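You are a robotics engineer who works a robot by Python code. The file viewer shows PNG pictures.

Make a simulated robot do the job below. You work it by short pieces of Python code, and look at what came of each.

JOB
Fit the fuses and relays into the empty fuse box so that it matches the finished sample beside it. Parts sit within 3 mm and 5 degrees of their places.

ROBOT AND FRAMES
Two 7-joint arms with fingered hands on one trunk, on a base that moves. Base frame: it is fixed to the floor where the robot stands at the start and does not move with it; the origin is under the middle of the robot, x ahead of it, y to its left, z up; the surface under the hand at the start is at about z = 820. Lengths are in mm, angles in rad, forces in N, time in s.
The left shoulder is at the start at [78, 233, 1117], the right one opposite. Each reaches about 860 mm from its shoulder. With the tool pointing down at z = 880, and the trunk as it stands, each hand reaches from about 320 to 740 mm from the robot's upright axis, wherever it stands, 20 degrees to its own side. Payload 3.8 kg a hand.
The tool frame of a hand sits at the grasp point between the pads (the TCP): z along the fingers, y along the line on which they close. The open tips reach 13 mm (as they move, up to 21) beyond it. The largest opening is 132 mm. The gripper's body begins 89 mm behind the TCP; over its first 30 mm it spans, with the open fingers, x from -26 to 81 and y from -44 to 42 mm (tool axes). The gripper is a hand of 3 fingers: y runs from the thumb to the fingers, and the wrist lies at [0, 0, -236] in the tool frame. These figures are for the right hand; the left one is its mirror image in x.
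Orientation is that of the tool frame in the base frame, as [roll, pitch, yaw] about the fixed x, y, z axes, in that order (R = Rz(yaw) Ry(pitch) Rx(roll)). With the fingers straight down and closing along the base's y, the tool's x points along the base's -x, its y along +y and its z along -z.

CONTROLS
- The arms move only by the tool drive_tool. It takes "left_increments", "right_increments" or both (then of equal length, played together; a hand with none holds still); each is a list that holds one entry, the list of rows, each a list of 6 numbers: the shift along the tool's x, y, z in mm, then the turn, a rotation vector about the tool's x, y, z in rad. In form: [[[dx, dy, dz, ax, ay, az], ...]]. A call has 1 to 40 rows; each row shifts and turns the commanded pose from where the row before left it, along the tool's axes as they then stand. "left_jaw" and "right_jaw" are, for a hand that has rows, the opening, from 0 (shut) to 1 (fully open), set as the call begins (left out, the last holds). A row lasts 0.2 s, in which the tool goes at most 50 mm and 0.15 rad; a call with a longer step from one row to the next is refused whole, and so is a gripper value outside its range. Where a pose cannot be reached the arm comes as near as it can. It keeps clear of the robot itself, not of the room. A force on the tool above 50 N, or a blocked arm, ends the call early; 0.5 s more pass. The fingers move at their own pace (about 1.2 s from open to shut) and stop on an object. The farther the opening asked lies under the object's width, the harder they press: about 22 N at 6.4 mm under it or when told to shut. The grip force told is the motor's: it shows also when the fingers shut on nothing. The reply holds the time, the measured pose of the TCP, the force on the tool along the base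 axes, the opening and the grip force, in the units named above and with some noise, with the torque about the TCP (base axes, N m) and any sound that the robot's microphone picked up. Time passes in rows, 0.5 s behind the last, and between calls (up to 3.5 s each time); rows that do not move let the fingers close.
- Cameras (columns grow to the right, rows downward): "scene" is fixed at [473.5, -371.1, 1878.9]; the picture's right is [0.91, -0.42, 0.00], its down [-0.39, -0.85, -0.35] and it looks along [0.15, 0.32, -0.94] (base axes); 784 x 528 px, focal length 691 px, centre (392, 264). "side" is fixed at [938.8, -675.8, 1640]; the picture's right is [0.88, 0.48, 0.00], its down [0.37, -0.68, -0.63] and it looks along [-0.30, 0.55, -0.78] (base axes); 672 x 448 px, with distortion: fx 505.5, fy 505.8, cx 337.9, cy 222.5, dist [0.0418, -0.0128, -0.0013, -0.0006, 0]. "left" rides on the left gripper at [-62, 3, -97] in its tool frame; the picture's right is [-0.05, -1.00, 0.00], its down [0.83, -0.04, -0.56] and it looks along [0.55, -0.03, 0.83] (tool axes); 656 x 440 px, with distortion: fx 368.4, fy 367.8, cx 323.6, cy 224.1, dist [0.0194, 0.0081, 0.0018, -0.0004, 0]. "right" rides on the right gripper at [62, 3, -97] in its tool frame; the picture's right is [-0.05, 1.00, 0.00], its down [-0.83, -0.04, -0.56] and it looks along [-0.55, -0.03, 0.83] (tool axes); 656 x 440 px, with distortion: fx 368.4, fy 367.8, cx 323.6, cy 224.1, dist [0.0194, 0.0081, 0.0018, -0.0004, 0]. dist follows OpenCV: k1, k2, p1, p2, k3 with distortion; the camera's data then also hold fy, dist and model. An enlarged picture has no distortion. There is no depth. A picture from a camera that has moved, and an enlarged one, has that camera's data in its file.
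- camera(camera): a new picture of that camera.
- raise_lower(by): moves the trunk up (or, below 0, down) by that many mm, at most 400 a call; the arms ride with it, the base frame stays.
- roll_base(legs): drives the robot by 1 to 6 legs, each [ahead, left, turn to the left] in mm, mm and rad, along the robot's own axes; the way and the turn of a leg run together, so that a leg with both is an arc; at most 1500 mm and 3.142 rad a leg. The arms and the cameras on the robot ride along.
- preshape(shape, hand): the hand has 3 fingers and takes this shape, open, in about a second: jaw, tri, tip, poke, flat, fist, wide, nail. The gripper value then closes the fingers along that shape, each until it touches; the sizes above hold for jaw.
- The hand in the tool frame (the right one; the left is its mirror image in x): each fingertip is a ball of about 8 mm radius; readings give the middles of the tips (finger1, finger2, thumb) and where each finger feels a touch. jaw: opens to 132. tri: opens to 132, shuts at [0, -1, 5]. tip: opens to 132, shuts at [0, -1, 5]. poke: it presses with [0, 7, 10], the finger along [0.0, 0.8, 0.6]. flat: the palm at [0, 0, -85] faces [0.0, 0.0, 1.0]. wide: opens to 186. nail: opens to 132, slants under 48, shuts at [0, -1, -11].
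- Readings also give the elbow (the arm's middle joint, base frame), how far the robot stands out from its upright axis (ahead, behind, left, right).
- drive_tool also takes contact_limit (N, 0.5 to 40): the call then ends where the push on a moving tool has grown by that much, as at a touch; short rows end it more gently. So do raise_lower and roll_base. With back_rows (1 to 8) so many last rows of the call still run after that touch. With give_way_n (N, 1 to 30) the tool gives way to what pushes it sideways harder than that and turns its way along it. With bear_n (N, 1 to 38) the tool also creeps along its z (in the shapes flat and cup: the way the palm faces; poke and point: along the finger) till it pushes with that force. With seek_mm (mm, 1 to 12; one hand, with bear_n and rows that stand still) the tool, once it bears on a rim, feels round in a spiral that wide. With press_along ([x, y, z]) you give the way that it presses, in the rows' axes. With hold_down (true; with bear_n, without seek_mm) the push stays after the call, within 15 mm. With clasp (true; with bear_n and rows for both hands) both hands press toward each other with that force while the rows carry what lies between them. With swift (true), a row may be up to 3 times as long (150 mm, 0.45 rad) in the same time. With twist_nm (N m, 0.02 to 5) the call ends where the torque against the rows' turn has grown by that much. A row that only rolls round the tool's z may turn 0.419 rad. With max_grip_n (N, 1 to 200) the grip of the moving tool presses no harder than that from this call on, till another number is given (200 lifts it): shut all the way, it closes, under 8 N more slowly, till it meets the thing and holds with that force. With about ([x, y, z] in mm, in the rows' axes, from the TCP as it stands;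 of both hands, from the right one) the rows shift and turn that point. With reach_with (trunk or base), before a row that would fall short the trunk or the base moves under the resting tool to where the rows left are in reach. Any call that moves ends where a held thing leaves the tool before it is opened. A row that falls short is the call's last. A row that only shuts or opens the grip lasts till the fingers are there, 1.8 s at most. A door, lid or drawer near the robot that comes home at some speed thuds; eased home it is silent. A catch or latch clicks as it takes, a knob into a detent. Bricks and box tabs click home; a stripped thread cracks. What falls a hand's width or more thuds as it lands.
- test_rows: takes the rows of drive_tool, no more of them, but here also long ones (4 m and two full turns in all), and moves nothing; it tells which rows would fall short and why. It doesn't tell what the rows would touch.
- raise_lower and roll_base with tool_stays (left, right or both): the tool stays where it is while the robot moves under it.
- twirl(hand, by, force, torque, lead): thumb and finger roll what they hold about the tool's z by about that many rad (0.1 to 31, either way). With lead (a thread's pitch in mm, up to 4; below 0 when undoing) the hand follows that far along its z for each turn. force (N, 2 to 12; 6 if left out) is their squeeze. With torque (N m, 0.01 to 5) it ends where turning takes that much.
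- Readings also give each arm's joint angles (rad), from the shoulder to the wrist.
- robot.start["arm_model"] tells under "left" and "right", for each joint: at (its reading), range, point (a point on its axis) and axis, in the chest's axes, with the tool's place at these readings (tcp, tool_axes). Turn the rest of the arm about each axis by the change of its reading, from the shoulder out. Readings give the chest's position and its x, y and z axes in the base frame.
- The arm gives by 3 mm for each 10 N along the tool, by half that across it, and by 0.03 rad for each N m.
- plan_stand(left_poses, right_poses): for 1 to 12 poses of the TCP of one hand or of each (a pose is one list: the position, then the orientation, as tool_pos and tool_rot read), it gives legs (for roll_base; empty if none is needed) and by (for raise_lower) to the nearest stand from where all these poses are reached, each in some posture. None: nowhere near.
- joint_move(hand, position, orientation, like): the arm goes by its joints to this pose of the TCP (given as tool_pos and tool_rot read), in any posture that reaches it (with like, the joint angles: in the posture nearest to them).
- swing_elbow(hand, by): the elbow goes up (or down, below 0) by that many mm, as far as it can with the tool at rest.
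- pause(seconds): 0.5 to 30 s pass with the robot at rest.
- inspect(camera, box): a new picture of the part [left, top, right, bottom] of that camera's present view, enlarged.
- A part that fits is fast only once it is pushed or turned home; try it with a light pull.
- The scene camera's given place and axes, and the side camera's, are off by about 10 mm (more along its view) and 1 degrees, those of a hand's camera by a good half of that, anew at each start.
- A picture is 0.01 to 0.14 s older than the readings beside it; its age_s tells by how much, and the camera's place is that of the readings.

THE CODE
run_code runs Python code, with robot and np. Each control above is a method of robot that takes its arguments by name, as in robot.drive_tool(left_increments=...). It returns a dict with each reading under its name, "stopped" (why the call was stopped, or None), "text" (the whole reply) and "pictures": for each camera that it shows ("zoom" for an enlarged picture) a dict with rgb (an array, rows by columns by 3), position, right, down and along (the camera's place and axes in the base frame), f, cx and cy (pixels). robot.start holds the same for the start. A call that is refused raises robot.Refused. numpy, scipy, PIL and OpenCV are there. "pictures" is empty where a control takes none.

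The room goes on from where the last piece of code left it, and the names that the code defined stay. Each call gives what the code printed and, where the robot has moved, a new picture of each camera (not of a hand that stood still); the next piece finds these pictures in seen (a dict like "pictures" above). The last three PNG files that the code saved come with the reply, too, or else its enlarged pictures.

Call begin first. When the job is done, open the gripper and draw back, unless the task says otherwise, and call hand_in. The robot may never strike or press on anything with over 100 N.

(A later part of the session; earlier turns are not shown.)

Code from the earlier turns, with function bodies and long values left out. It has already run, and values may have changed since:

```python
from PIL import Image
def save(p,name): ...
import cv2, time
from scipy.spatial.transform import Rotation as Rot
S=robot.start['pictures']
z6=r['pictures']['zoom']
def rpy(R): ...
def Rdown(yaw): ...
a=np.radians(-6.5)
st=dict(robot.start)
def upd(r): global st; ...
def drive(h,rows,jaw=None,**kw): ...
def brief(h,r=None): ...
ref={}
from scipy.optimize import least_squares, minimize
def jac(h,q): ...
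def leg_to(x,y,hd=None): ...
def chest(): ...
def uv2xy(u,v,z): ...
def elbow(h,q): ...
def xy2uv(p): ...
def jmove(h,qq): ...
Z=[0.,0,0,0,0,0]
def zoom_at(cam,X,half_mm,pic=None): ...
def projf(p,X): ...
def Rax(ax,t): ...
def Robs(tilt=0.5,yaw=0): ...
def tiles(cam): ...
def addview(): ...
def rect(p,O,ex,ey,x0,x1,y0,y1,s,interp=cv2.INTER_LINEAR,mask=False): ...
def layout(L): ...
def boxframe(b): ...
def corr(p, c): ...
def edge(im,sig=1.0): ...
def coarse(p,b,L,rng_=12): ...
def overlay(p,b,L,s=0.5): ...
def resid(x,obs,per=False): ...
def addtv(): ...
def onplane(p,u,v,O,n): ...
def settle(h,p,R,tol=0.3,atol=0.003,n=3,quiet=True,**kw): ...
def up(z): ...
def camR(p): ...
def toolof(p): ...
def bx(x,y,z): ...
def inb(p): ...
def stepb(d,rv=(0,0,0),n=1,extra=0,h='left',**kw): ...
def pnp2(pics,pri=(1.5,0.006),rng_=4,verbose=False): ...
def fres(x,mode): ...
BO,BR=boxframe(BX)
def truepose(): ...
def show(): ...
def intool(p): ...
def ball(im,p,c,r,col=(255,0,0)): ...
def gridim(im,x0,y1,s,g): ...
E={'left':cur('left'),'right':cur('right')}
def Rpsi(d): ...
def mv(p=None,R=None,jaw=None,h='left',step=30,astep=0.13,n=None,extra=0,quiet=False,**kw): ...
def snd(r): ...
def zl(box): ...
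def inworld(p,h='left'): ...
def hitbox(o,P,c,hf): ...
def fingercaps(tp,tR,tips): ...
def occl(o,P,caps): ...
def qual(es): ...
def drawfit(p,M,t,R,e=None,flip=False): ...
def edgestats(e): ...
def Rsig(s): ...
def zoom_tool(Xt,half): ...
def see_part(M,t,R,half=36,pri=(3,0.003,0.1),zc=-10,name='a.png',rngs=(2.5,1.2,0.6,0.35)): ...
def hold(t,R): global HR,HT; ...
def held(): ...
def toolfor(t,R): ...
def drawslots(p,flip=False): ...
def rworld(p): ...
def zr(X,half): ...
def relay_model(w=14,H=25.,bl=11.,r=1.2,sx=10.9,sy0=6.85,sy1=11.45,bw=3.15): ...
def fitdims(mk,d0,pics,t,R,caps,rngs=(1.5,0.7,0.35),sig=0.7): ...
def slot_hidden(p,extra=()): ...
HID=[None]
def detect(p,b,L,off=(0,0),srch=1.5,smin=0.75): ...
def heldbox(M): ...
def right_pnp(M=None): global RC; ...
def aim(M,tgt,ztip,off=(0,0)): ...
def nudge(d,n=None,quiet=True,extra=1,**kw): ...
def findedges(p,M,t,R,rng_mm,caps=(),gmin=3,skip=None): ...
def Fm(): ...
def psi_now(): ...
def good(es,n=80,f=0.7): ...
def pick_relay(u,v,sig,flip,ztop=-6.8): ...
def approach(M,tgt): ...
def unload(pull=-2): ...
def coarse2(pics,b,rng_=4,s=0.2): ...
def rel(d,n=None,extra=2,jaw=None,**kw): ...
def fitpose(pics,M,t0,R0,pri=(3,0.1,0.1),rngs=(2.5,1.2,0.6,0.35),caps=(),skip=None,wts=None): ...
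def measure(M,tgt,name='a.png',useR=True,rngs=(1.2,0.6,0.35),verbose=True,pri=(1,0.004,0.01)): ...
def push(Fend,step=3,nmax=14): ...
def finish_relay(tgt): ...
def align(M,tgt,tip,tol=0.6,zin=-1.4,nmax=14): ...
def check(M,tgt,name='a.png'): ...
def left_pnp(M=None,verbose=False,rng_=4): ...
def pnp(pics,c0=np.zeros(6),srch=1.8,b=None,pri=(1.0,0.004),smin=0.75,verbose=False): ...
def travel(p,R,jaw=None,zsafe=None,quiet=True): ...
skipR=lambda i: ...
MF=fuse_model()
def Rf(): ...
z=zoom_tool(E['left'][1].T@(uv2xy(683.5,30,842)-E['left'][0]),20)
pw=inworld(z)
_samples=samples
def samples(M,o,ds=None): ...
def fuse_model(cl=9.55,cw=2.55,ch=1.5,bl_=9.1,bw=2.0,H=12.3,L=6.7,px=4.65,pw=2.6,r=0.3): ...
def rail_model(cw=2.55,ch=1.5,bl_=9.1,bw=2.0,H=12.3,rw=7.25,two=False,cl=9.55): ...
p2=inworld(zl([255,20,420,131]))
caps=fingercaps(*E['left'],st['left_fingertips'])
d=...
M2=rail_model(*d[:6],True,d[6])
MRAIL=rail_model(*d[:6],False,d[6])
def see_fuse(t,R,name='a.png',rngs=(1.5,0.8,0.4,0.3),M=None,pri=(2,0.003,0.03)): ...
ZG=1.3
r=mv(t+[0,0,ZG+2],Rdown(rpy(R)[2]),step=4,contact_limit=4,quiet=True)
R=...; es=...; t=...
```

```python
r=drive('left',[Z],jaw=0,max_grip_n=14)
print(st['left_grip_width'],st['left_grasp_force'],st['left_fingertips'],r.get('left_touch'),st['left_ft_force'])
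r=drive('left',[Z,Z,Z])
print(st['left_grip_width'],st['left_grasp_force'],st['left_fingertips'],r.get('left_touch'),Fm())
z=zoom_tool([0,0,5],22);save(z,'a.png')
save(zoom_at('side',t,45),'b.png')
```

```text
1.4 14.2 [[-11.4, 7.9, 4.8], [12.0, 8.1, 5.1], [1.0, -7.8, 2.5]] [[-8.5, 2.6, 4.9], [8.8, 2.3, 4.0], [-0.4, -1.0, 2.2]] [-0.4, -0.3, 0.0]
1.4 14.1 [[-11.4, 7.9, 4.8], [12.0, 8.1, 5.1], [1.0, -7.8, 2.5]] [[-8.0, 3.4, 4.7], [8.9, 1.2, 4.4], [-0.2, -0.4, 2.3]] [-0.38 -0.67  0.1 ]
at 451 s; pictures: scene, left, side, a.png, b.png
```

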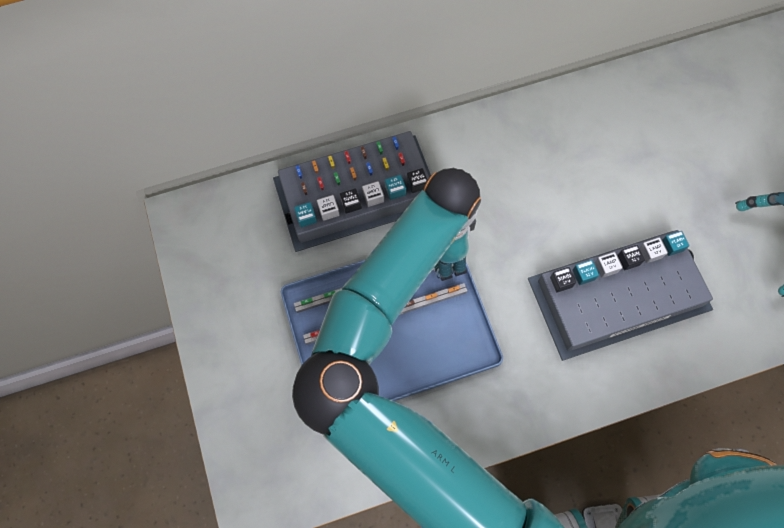

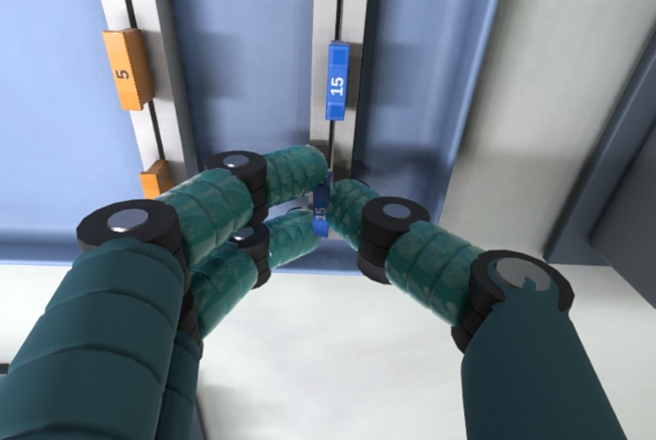

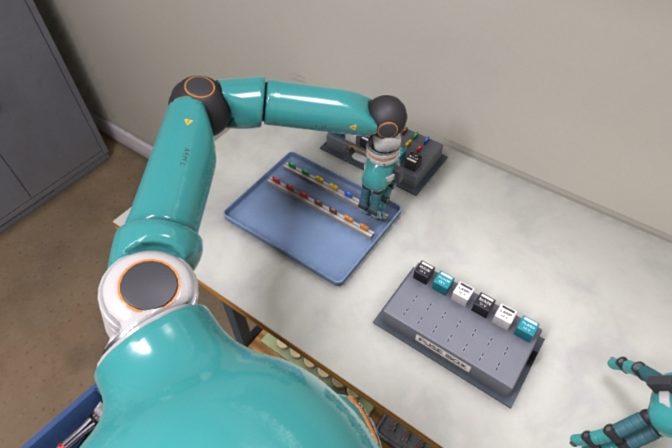

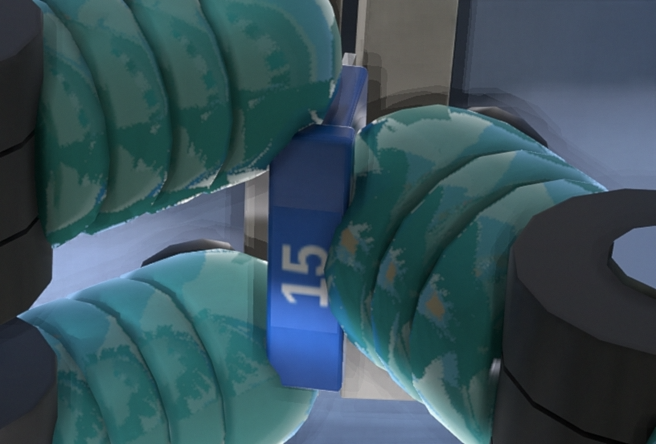

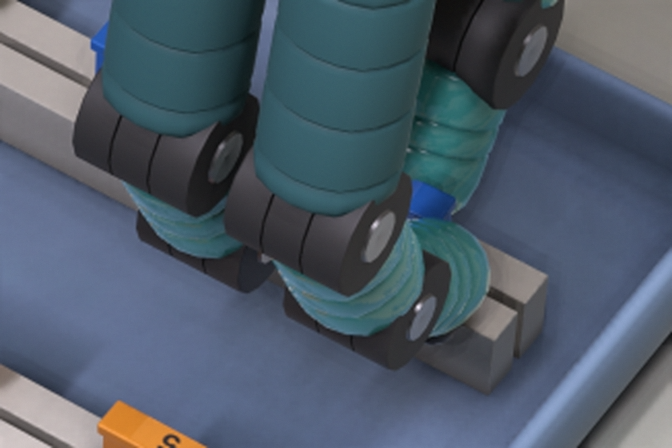

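```python
r=drive('left',[Z,Z],jaw=16/132);print(st['left_grip_width'],st['left_fingertips'])
t,R,es=see_fuse(t,R,pri=(2,0.05,0.03))
TILT=-0.14;GC=np.array([0,0.5,3.7]);GD=3.9
def graspose(t,R,dz=0):
    Rt=Rdown(rpy(R)[2])@Rax([1,0,0],TILT);return t+[0,0,-GD+dz]-Rt@GC,Rt
mv(*graspose(t,R,3),n=3,extra=1,quiet=True)
def centre_on(t,R,nmax=5):
    for k in range(nmax):
        t,R,es=see_fuse(t,R);good(es,60);dd=graspose(t,R)[0]-E['left'][0];dt=Rdown(rpy(R)[2]).T@dd
        if abs(dt[0])<0.55 and abs(dt[1])<0.8 and abs(dt[2])<0.55: break
        if k<nmax-1: mv(E['left'][0]+dd*[0.65,0.65,0.9 if k==0 else 0.65],n=max(1,int(np.ceil(np.linalg.norm(dd)/2))),extra=2,quiet=True)
    print('  left to go',dt,'F',Fm());return t,R
t,R=centre_on(t,R)
r=drive('left',[Z,Z,Z],jaw=0,max_grip_n=14)
print(st['left_grip_width'],st['left_grasp_force'],st['left_fingertips'],r.get('left_touch'),st['left_ft_force'])
r=drive('left',[Z,Z,Z])
print(st['left_grip_width'],st['left_grasp_force'],st['left_fingertips'],r.get('left_touch'),Fm())
z=zoom_tool([0,0,5],22);Image.fromarray(drawfit(inworld(z),MRAIL,t,R)).save('b.png')
```

```text
15.8 [[-12.8, 16.3, 4.7], [11.6, 15.7, 4.6], [0.0, -16.8, 3.9]]
part uvz [684.46  30.41 846.81] rpy [ -1.72  -0.82 180.61] in tool [ 0.67 -0.58  1.12] [(250, 0.86)]
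part uvz [684.1   30.11 846.76] rpy [ -1.7   -0.79 180.16] in tool [-0.37  0.91  2.89] [(272, 0.7)]
part uvz [682.33  30.18 851.1 ] rpy [ -2.1   -0.75 180.27] in tool [-1.9   1.62 -4.15] [(267, 0.92)]
part uvz [684.61  29.29 847.45] rpy [ -1.87  -0.71 180.26] in tool [1.6  1.64 2.19] [(279, 0.64)]
Traceback (most recent call last):
  File "code72", line 14, in <module>
    t,R=centre_on(t,R)
        ~~~~~~~~~^^^^^
  File "code72", line 10, in centre_on
    t,R,es=see_fuse(t,R);good(es,60);dd=graspose(t,R)[0]-E['left'][0];dt=Rdown(rpy(R)[2]).T@dd
                         ~~~~^^^^^^^
  File "code53", line 26, in good
    q_=qual(es)[0];assert q_[0]>=n and q_[1]>=f,('poor fit',q_)
                          ^^^^^^^^^^^^^^^^^^^^^
AssertionError: ('poor fit', (279, 0.64))
at 456 s; pictures: scene, left, side, a.png
```

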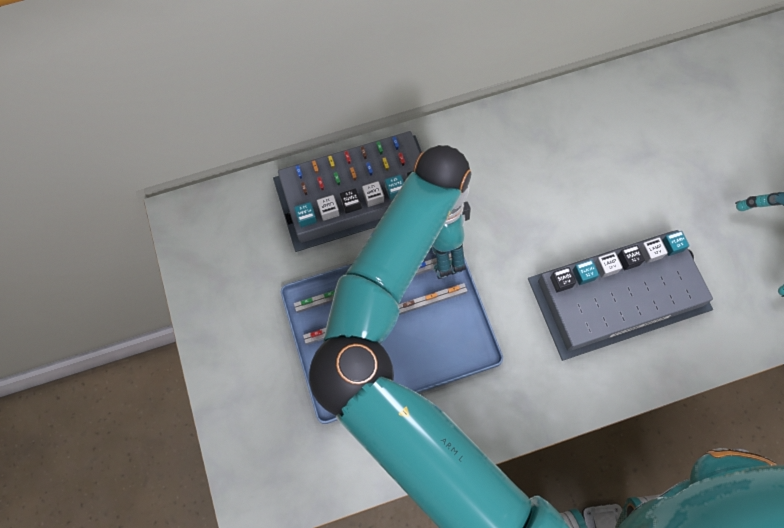

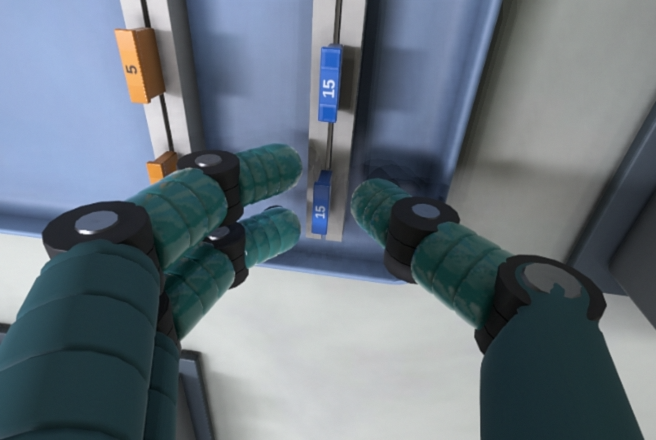

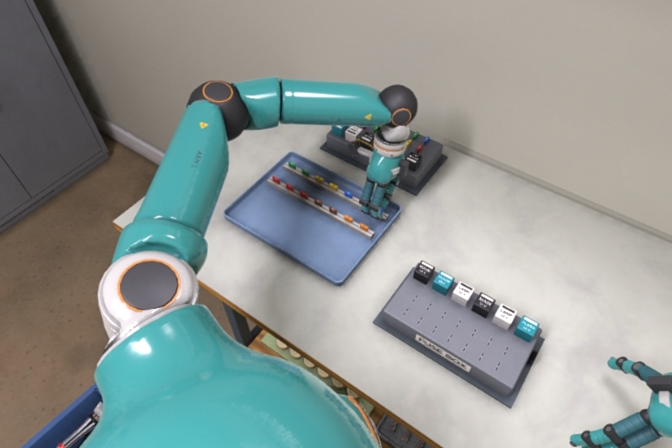

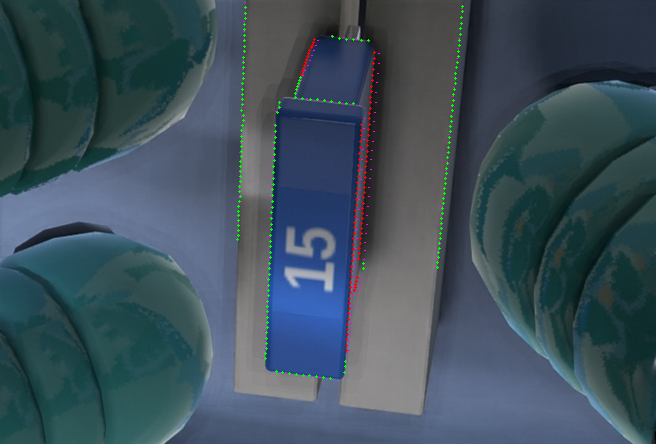

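```python
def fitpose(pics,M,t0,R0,pri=(3,0.1,0.1),rngs=(2.5,1.2,0.6,0.35),caps=(),skip=None,wts=None):
    x=np.zeros(6);pv=np.array(list(pri)) if len(pri)==6 else np.array([pri[0]]*3+[pri[1]]*2+[pri[2]])
    def ps(x): return t0+R0@x[:3],R0@Rot.from_rotvec(x[3:]).as_matrix()
    for rg in rngs:
        es=[findedges(p,M,*ps(x),rg,caps,skip=skip) for p in pics];fs=max(0.08,rg/5)
        def f(x,split=False):
            t,R=ps(x);res=[((projf(p,t+e['P']@R.T)-e['uv'])*e['nm']).sum(1)/e['sc'] if len(e['P']) else np.zeros(0) for p,e in zip(pics,es)]
            if split: return res
            r_=np.concatenate(res);return np.concatenate([np.sign(r_)*fs*np.sqrt(np.log1p((r_/fs)**2)),x/pv*0.1])
        s=least_squares(f,x,x_scale=[1,1,1,.03,.03,.03]);x=s.x
    for e,r_ in zip(es,f(x,True)): e['res']=r_
    return (*ps(x),es)
dF=d.copy()
MFB=fuse_model(dF[6],dF[0],dF[1],dF[2],dF[3],dF[4]);MFB['boxes']=MFB['boxes'][:2]
def rails(x0,x1,S=None,rw=6.97,H=12.36):
    ys=[-rw,rw]+([S-rw,S+rw] if S else [])
    return dict(boxes=[],dec=[(np.array([x0,y_,-H]),np.array([x1,y_,-H]),np.array([0,0,1.])) for y_ in ys],ds=0.7)
t0_,R0_=uv2xy(684.3,30.2,846.7),Rot.from_euler('xyz',[0.002,-0.009,a+np.pi+0.007]).as_matrix()
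caps=fingercaps(*E['left'],st['left_fingertips'])
pz=inworld(zoom_tool(E['left'][1].T@(t0_-[0,0,4]-E['left'][0]),20));pwide=inworld(zl([120,0,400,188]))
tr,Rr,es=fitpose([pz],rails(-8,22),t0_,R0_,pri=(0.01,2,2,.001,.001,.02),rngs=(1.2,.6,.3),caps=caps);print('rail',xy2uv(tr),np.degrees(rpy(Rr)),qual(es))
for S_ in (54.5,55,55.5):
    tr2,Rr2,es2=fitpose([pwide],rails(18,55,S_),t0_,R0_,pri=(0.01,2,2,.001,.001,.02),rngs=(1.2,.6,.3),caps=caps);print(S_,xy2uv(tr2),np.degrees(rpy(Rr2)),qual(es2),edgestats(es2[0]))
tf,Rf_,es3=fitpose([pz],MFB,tr,Rr,pri=(2,1,0.02,.003,.001,.02),rngs=(1.2,.6,.3),caps=caps);print('fuse',xy2uv(tf),np.degrees(rpy(Rf_)),qual(es3),edgestats(es3[0]))
Image.fromarray(np.hstack([drawfit(pz,MFB,tf,Rf_,es3[0]),drawfit(pwide,rails(18,55,S_),tr2,Rr2,es2[0])])).save('a.png')
```

```text
rail [684.34  30.31 850.8 ] [  0.12  -0.52 173.69] [(58, 1.0)]
54.5 [684.32  29.89 848.47] [  0.1   -0.51 173.6 ] [(183, 0.64)] {(-1, 0, 0, 0): (52, -0.02), (-1, 1, 0, 0): (52, -0.0), (-1, 2, 0, 0): (52, 0.03), (-1, 3, 0, 0): (27, -0.1)}
55 [684.31  29.63 847.11] [  0.13  -0.49 173.56] [(180, 0.84)] {(-1, 0, 0, 0): (52, 0.01), (-1, 1, 0, 0): (52, -0.01), (-1, 2, 0, 0): (51, 0.01), (-1, 3, 0, 0): (25, -0.02)}
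55.5 [684.3   29.55 846.06] [  0.1   -0.48 173.62] [(182, 0.86)] {(-1, 0, 0, 0): (52, -0.06), (-1, 1, 0, 0): (52, 0.04), (-1, 2, 0, 0): (51, -0.05), (-1, 3, 0, 0): (27, 0.03)}
fuse [684.16  29.5  850.8 ] [  0.1   -0.51 173.73] [(133, 0.67)] {(0, 0, -1, -1): (43, 0.03), (0, 0, 1, 1): (42, -0.35), (0, 1, -1, 1): (8, 0.01), (0, 1, 1, -1): (9, -0.01), (0, 2, -1, -1): (3, -0.06), (0, 2, 1, 1): (3, 0.18), (1, 0, -1, -1): (10, -0.14), (1, 2, 1, 1): (15, -0.02)}
at 456 s; pictures: a.png
```

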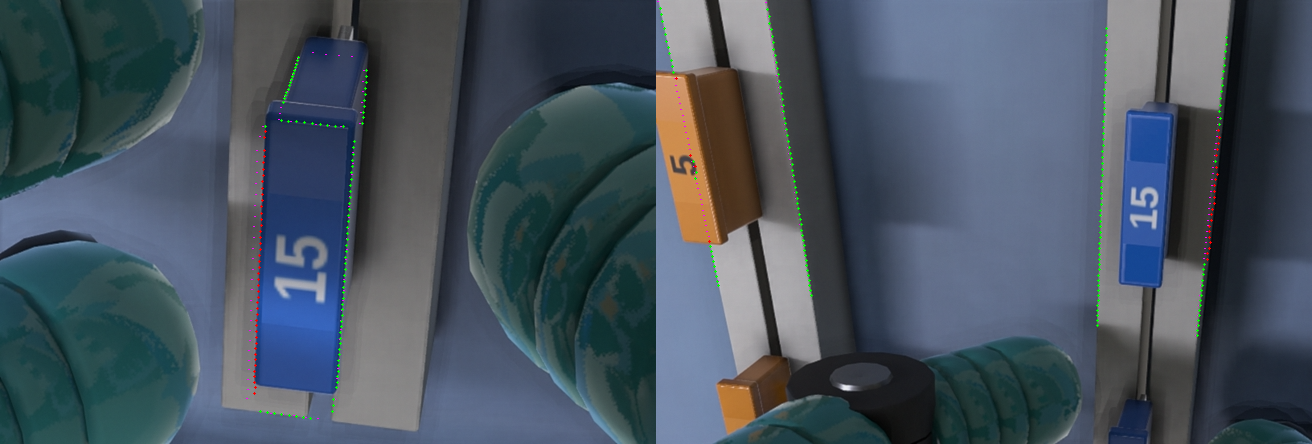

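```python
def see_fuse2(t,R,name='a.png'):
    tp,tR=E['left'];caps=fingercaps(tp,tR,st['left_fingertips']);u,v,_=xy2uv(t);S_=55.1 if v>0 else -55.1
    pwide=inworld(zl([120,0,420,201] if v>0 else [250,0,550,201]));MR2=rails(6,min(50,u-444),S_)
    tr,Rr,es2=fitpose([pwide],MR2,t,R,pri=(0.01,2,0.4,.001,.001,.005),rngs=(1.3,.6,.3),caps=caps)
    okr=qual(es2)[0][1]>0.6 and abs(tr[2]-t[2])<2.2
    pz=inworld(zoom_tool(tR.T@(t-[0,0,4]-tp),20));t1=tr if okr else t
    best=None
    for dx in (0,-1,1):
        tf,Rf_,es=fitpose([pz],MFB,t1+R@[dx,0,0],R,pri=(2,1,0.03 if okr else 0.12,.003,.001,.01),rngs=(1.0,.5,.3),caps=caps)
        ends=np.array([i[1]==1 for i in es[0]['ids']]);sc=(np.abs(es[0]['res'])<0.12)*np.where(ends,3,1)*np.minimum(es[0]['g'],15)
        if best is None or sc.sum()>best[0]: best=(sc.sum(),tf,Rf_,es)
    _,tf,Rf_,es=best
    print('  fuse uvz',xy2uv(tf),'yaw',round(np.degrees(rpy(Rf_)[2]-a),2),'rail',okr,round(tr[2],2),qual(es2),qual(es))
    if name: Image.fromarray(np.hstack([drawfit(pz,MFB,tf,Rf_,es[0]),drawfit(pwide,MR2,tr,Rr,es2[0])])).save(name)
    return tf,Rf_,es
def centre_on(t,R,nmax=6):
    for k in range(nmax):
        t,R,es=see_fuse2(t,R);good(es,60,0.6);dd=graspose(t,R)[0]-E['left'][0];dt=Rdown(rpy(R)[2]).T@dd
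        if abs(dt[0])<0.6 and abs(dt[1])<0.8 and abs(dt[2])<0.6: break
        if k<nmax-1: mv(E['left'][0]+dd*[0.6,0.6,0.85 if k==0 else 0.6],n=max(1,int(np.ceil(np.linalg.norm(dd)/2))),extra=2,quiet=True)
    print('  left to go',dt,'F',Fm());return t,R
t,R=centre_on(uv2xy(684.3,29.8,847),R0_)
r=drive('left',[Z,Z,Z],jaw=0,max_grip_n=14)
r=drive('left',[Z,Z,Z])
print(st['left_grip_width'],st['left_grasp_force'],st['left_fingertips'],r.get('left_touch'),Fm())
z=zoom_tool([0,0,5],22);Image.fromarray(drawfit(inworld(z),MFB,t,R)).save('b.png')
```

```text
fuse uvz [684.88  29.26 847.03] yaw 180.1 rail True 847.04 [(222, 0.82)] [(145, 0.85)]
  fuse uvz [684.12  29.37 845.98] yaw 179.95 rail True 845.98 [(222, 0.81)] [(145, 0.86)]
  fuse uvz [685.2   30.36 846.44] yaw 179.98 rail True 846.45 [(221, 0.81)] [(145, 1.0)]
  fuse uvz [684.72  30.27 846.27] yaw 179.93 rail True 846.27 [(221, 0.82)] [(145, 0.9)]
  left to go [-0.05 -0.26  0.22] F [0.55 0.13 0.1 ]
1.7 13.5 [[-12.2, 6.2, 5.7], [12.0, 7.8, 4.7], [0.4, -8.4, 3.0]] [[-8.2, 2.2, 5.7], [10.0, 3.4, 7.2], [0.3, -3.0, 4.8]] [ 0.13 -1.13  2.  ]
at 460 s; pictures: scene, left, side, a.png, b.png
```

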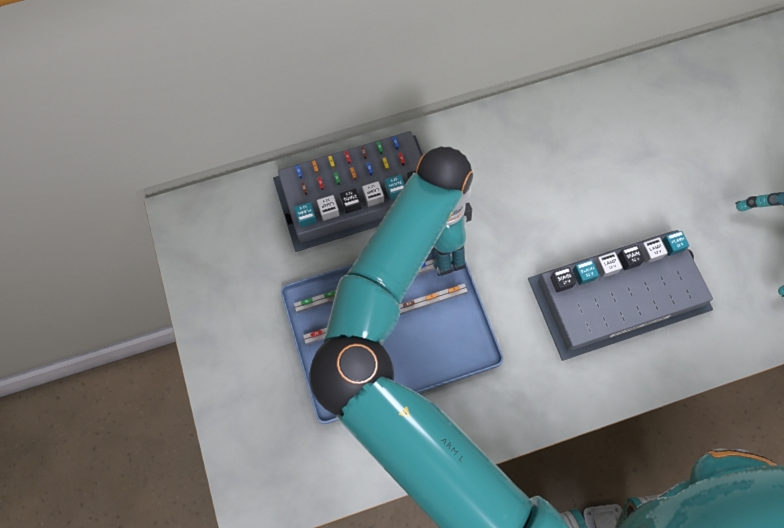

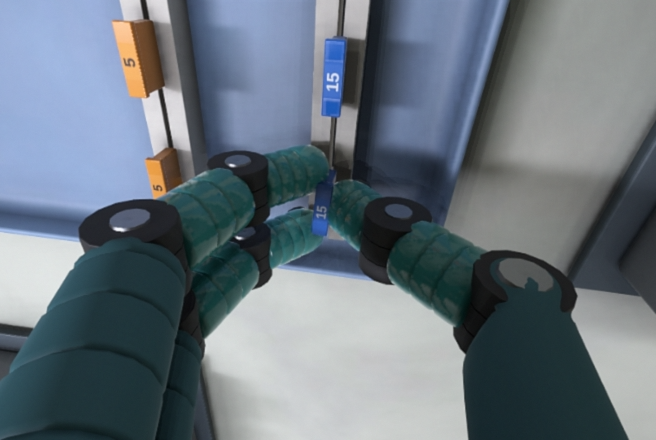

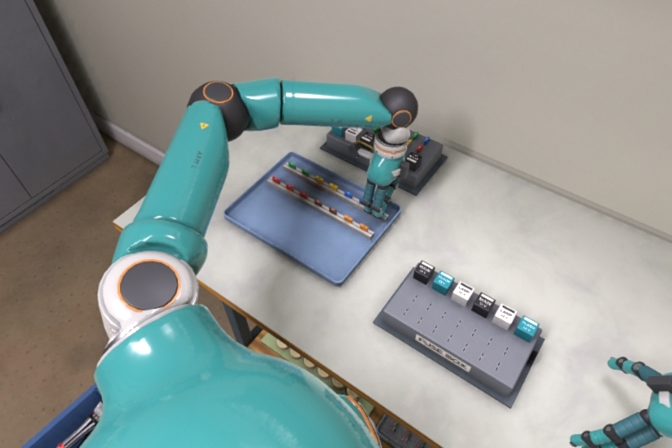

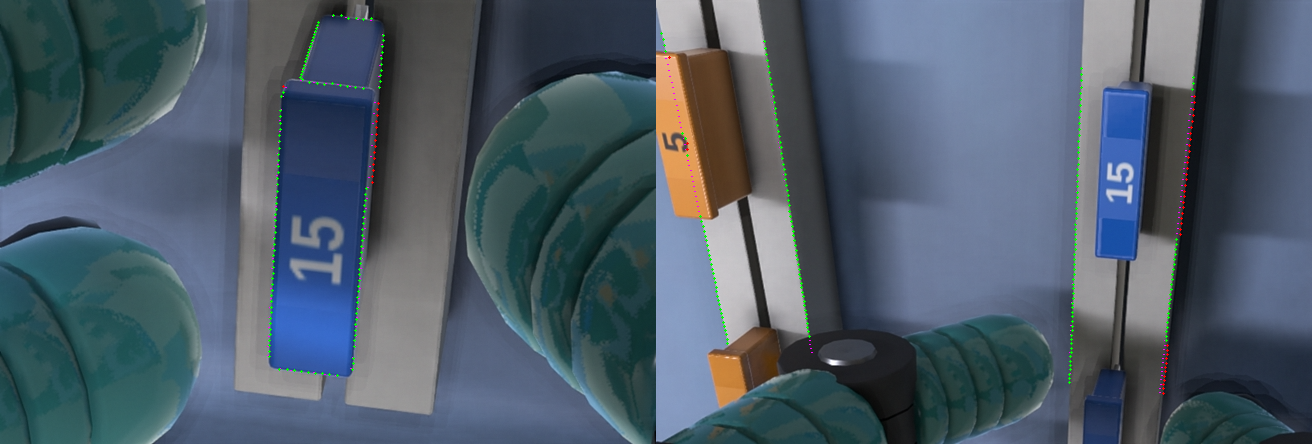

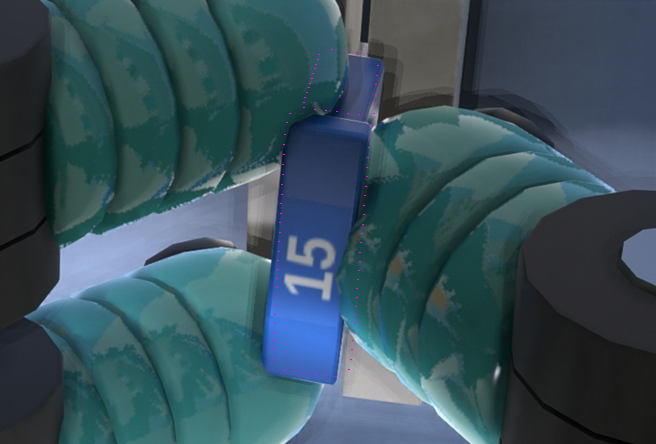

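```python
hold(t,R)
r=mv(E['left'][0]+[0,0,10],step=2,extra=1,contact_limit=8)
r=mv(E['left'][0]+[0,0,25],step=6,extra=1)
z=zoom_tool([0,0,5],22);Image.fromarray(drawfit(inworld(z),MFB,*held())).save('a.png')
RZ90=Rot.from_euler('z',np.pi/2).as_matrix()
MF=fuse_model(dF[6],dF[0],dF[1],dF[2],dF[3],dF[4]);FB=12.3;FH=19.0
tgt=(-84,-32,RZ90)
travel(*aim(MF,tgt,16),zsafe=925)
upd(robot.pause(seconds=0.5));print(left_pnp(MF,rng_=6),right_pnp(MF))
t,R=held();tp,tR=E['left']
zL=inworld(zoom_tool(tR.T@(t+R@[0,0,-7]-tp),20));zR=zr(t+R@[0,0,-10],30)
Image.fromarray(np.hstack([drawfit(zL,MF,t,R),drawfit(zR,MF,t,R,flip=True)])).save('b.png')
save(zoom_at('side',t,45),'c.png')
```

```text
left uvz [685.11  30.86 857.7 ] d [ 0.32 -0.2   1.52] [ 2.  1. -2.] F [0.0, 0.8, -0.2] w 0.5 g 9.4 q7 0.805 {'left_touch': [[-10.4, 1.4, 4.1], [8.5, 1.9, 3.7], [0.2, -2.8, 4.3]]}
left uvz [683.64  30.49 883.  ] d [-1.18 -0.4   1.82] [ 2.  1. -0.] F [-0.4, -0.5, -0.5] w 0.5 g 9.2 q7 0.806 {'left_touch': [[-10.4, 1.3, 4.7], [8.3, 2.2, 3.9], [0.1, -2.5, 4.8]]}
(16, 0.02) (28, np.float64(0.027), [-0.02, -0.01, 0.19])
at 468 s; pictures: scene, left, side, a.png, b.png, c.png
```

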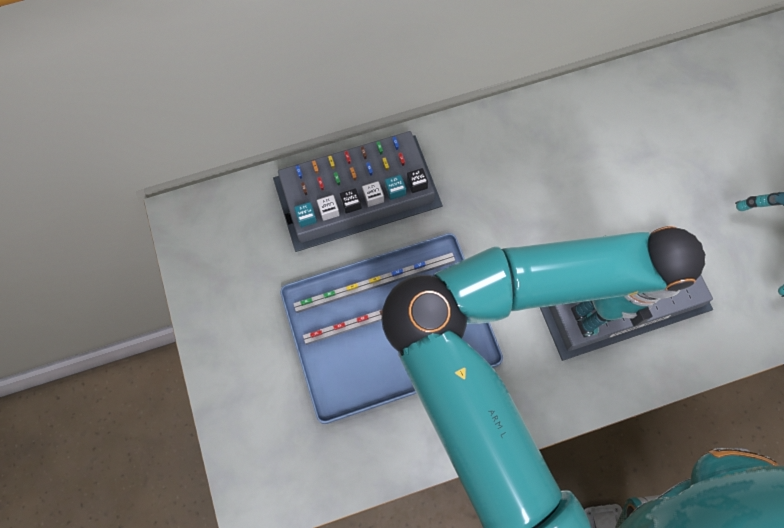

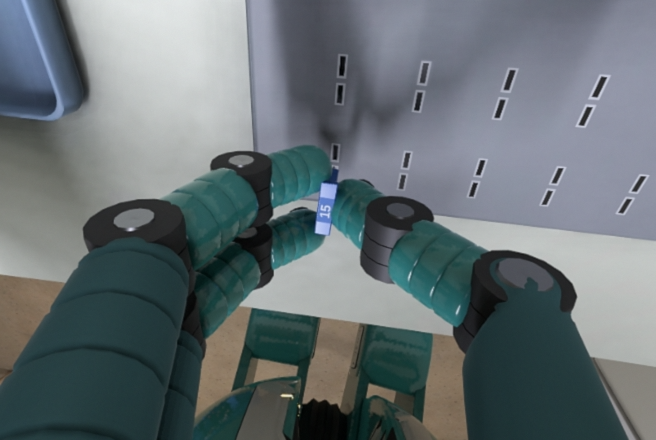

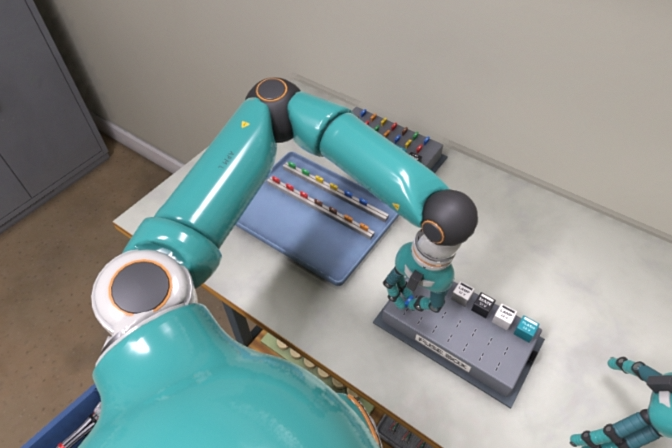

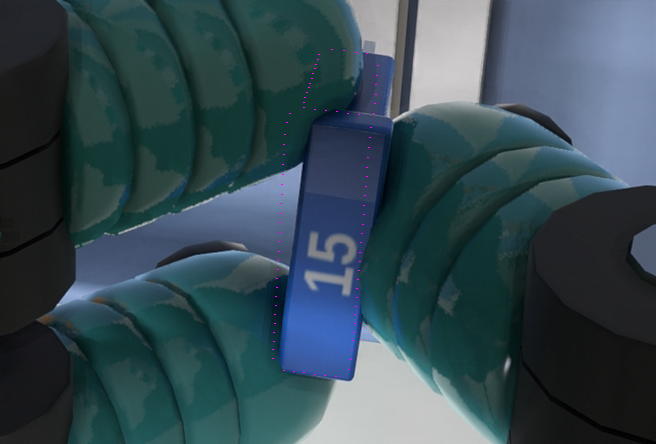

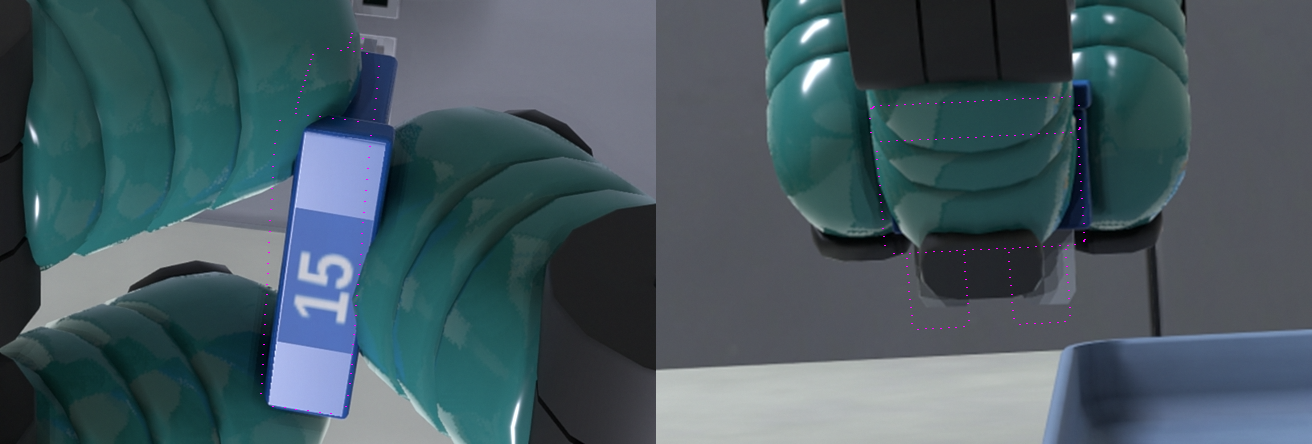

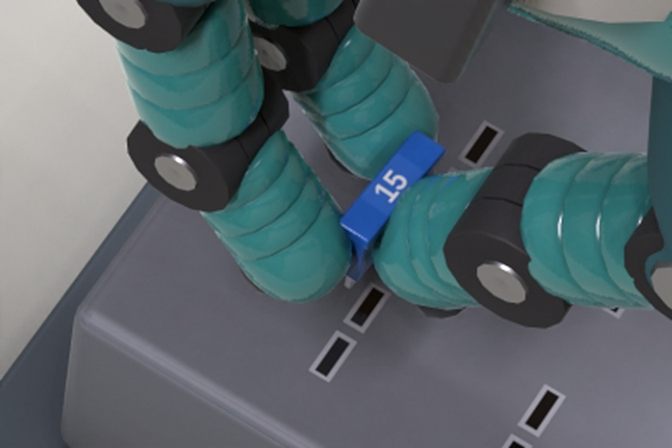

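```python
HID[0]=None
c,n,rms=None,0,0
sb=ref['sd_b']
cor=[(240,51,-95,56.35),(439,318,84,-36.7),(183,165,-84,-36.7),(520,205,95,56.35)]
s=least_squares(lambda c:np.r_[np.ravel([projf(corr(z6,c),bx(x_,y_,0))[0]-[u,v] for u,v,x_,y_ in cor]),c[:3]/20],np.zeros(6),x_scale=[1,1,1,.001,.001,.001]);print(s.x[:3],s.x[3:]*1000,np.abs(s.fun[:8]).max())
c,n,rms=pnp([sb,z6],s.x,srch=2,pri=(15,0.02));print(c[:3],c[3:]*1000,n,rms)
pc=corr(sb,c);SC=(pc['position'],camR(pc))
def sworld(p):
    q=dict(p);q['position']=SC[0].copy();q['right'],q['down'],q['along']=SC[1].T;return q
def zs(X,halfpx=40):
    u,v=projf(sworld(S['side']),np.array(X,float))[0]
    return sworld(robot.inspect(camera='side',box=[int(round(q_)) for q_ in (u-halfpx,v-halfpx*2/3,u+halfpx,v+halfpx*2/3)])['pictures']['zoom'])
HID[0]=slot_hidden(sworld(S['side']));print('now',pnp([zs(bx(10,-16,0),56)],pri=(1,0.001)));HID[0]=None
def fingerish(rgb):
    hsv=cv2.cvtColor(np.clip(rgb,0,255).astype(np.uint8).reshape(-1,1,3),cv2.COLOR_RGB2HSV_FULL)[:,0].astype(float)
    h=hsv[:,0]*360/256;return (h>153)&(h<197)&(hsv[:,1]>45)
_fe2=findedges
def findedges(p,M,t,R,rng_mm,caps=(),gmin=3,skip=None):
    if not M.get('fuse'): return _fe2(p,M,t,R,rng_mm,caps,gmin,skip)
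    e=_fe2(p,M,t,R,rng_mm,(),gmin,skip)
    if len(e['P']):
        cen=np.array([M['boxes'][i[0]][0] for i in e['ids']]);ax=np.array([i[1] for i in e['ids']]);I=np.arange(len(ax));cen[I,ax]=e['P'][I,ax]
        uv0=projf(p,t+e['P']@R.T);sg=np.sign(((projf(p,t+cen@R.T)-uv0)*e['nm']).sum(1));ok=np.ones(len(sg),bool)
        for base in (e['uv'],uv0):
            q=base+e['nm']*(sg*e['sc']*0.3)[:,None]-0.5
            col=cv2.remap(p['_f'],q[:,:1].astype(np.float32),q[:,1:].astype(np.float32),cv2.INTER_LINEAR,borderMode=cv2.BORDER_REPLICATE)[:,0]
            if base is e['uv']:
                ok&=~fingerish(col)
                hsv=cv2.cvtColor(np.clip(col,0,255).astype(np.uint8).reshape(-1,1,3),cv2.COLOR_RGB2HSV_FULL)[:,0].astype(float)
                body=np.array([i[0]<2 for i in e['ids']]);ok&=~body|(hsv[:,1]>60)
        ok&=~occl2(p['position'],t+e['P']@R.T,caps)
        e={k:([i for i,o_ in zip(v,ok) if o_] if k=='ids' else v[ok]) for k,v in e.items()}
    return e
def occl2(o,P,caps):
    bad=np.zeros(len(P),bool);d=P-o;L=np.linalg.norm(d,axis=1);d=d/L[:,None]
    for A,B_,r in caps:
        for s in np.linspace(0,1,7):
            c=A+(B_-A)*s-o;t=d@c;dist=np.linalg.norm(c-t[:,None]*d,axis=1);bad|=(dist<7.3)&(t<L-1.5)
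    return bad
_fm=fuse_model
def fuse_model(*a_,**k):
    M=_fm(*a_,**k);M['fuse']=True;return M
MF=fuse_model(9.5,2.56,2.2,9.05,2.0,12.3)
zS=zs(t+R@[0,0,-6],30);caps=fingercaps(tp,tR,st['left_fingertips'])
t1=t+BR@[1.2,0.5,1.0];R1=R@Rax([0,0,1],-0.04)
t1,R1,es=fitpose([zL,zS,zR],MF,t1,R1,pri=(2,0.1,0.1),caps=caps,rngs=(1.2,0.8,0.5,0.3))
print(inb(t1),np.degrees(Rot.from_matrix(BR.T@R1@RZ90.T).as_rotvec()),qual(es))
Image.fromarray(np.hstack([drawfit(zL,MF,t1,R1,es[0]),drawfit(zR,MF,t1,R1,es[2],flip=True)])).save('a.png');Image.fromarray(drawfit(zS,MF,t1,R1,es[1])).resize((1344,896)).save('b.png')
```

```text
[-12.99  -6.01   2.62] [-12.11   6.02  -2.36] 0.4948760658967615
[3.28 1.32 2.16] [ -3.85 -10.98  -0.41] 104 0.04033401809297266
now (array([ 0.16, -0.88,  0.04, -0.  , -0.  , -0.  ]), 21, np.float64(0.02950223060069613))
[-82.65 -30.2   39.2 ] [-0.86  1.81 -3.57] [(127, 0.72), (119, 0.63), (84, 0.79)]
at 468 s; pictures: a.png, b.png
```

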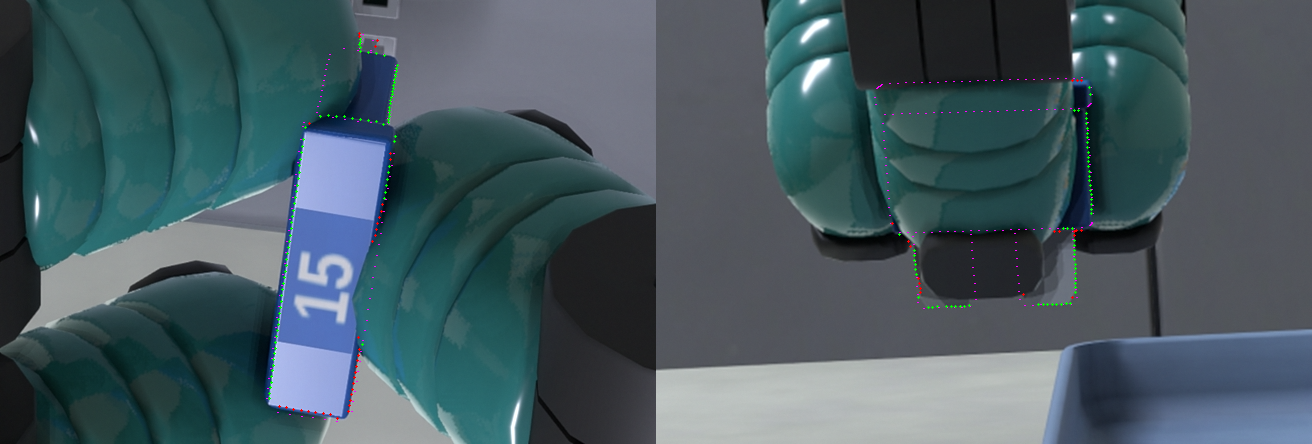

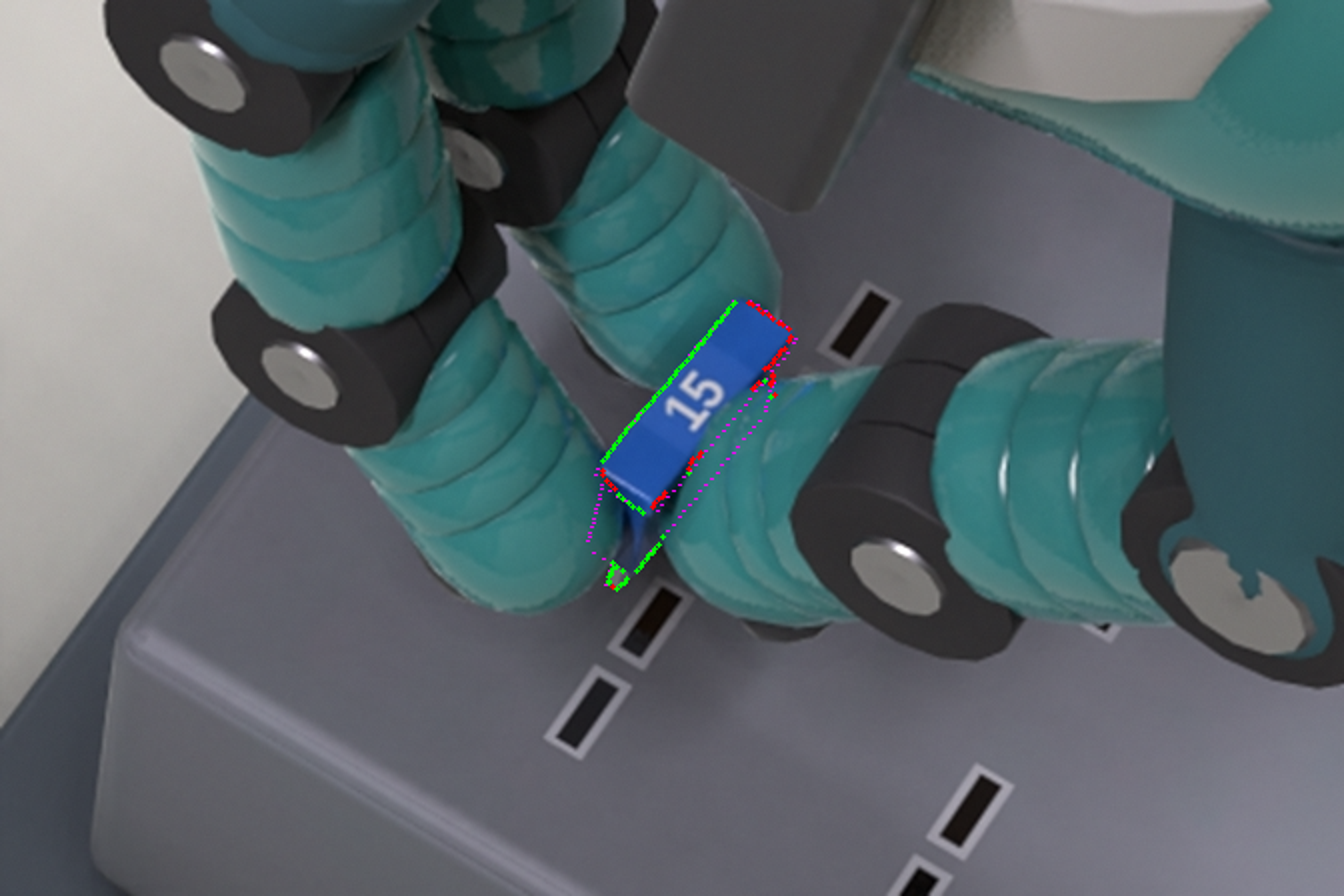

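```python
def side_pnp(M=None,xb=0):
    global SC
    p=[zs(bx(-50,-16,0),50),zs(bx(50,-16,0),50)];HID[0]=slot_hidden(p[0],heldbox(M));X=bx(xb,-16,0);u0=projf(p[0],X)[0]
    c,n,rms=pnp(p,pri=(0.5,0.0005),srch=1.5,smin=0.8);HID[0]=None
    pc=corr(p[0],c);sh=(projf(pc,X)[0]-u0)*((X-pc['position'])@pc['along'])/pc['f']
    if n>=3 and rms<0.08: SC=(pc['position'],camR(pc))
    return n,round(float(rms),3),sh.round(2).tolist()
print(side_pnp(MF,-84))
zS=sworld(zS)
dd,t2,R2,es=fitdims(fuse_model,[9.5,2.53,2.2,9.05,2.0,12.3,6.6,4.65,2.6],[zL,zS,zR],t1,R1,caps,rngs=(0.6,0.4,0.25),sig=0.15)
print(dd,inb(t2),np.degrees(Rot.from_matrix(BR.T@R2@RZ90.T).as_rotvec()),qual(es))
for e in es: print(edgestats(e))
M2=fuse_model(*dd)
Image.fromarray(drawfit(zL,M2,t2,R2,es[0])).resize((1312,888)).save('a.png');Image.fromarray(drawfit(zR,M2,t2,R2,es[2],flip=True)).resize((1312,888)).save('b.png')
```

```text
(30, 0.038, [0.04, -0.06])
[ 8.75  2.24  1.93  8.9   2.05 13.16  6.45  4.84  2.43] [-82.85 -30.08  39.85] [-1.06  1.02 -3.69] [(123, 0.89), (136, 0.71), (78, 0.85)]
{(0, 0, -1, -1): (39, -0.01), (0, 0, 1, 1): (41, 0.0), (0, 1, -1, 1): (8, -0.01), (0, 1, 1, -1): (8, 0.02), (1, 0, -1, -1): (12, -0.02), (1, 1, 1, -1): (4, 0.03), (1, 2, 1, 1): (3, 0.07), (3, 0, -1, -1): (2, -0.18), (3, 2, 1, 1): (6, -0.17)}
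{(0, 0, -1, -1): (40, 0.04), (0, 0, 1, 1): (41, -0.0), (0, 1, -1, -1): (8, 0.47), (0, 1, 1, 1): (8, -0.01), (1, 0, -1, -1): (8, -0.0), (1, 1, -1, -1): (4, 0.04), (1, 2, -1, 1): (4, -0.26), (1, 2, 1, -1): (12, 0.22), (2, 0, -1, -1): (4, 0.0), (2, 2, -1, 1): (7, 0.01)}
{(1, 0, -1, -1): (7, 0.01), (1, 2, -1, -1): (1, -0.07), (1, 2, 1, 1): (24, -0.0), (2, 0, -1, -1): (8, 0.02), (2, 2, -1, -1): (13, -0.01), (2, 2, 1, 1): (1, 0.29), (3, 0, -1, -1): (8, -0.01), (3, 2, -1, -1): (2, -0.0), (3, 2, 1, 1): (14, -0.0)}
at 468 s; pictures: a.png, b.png
```

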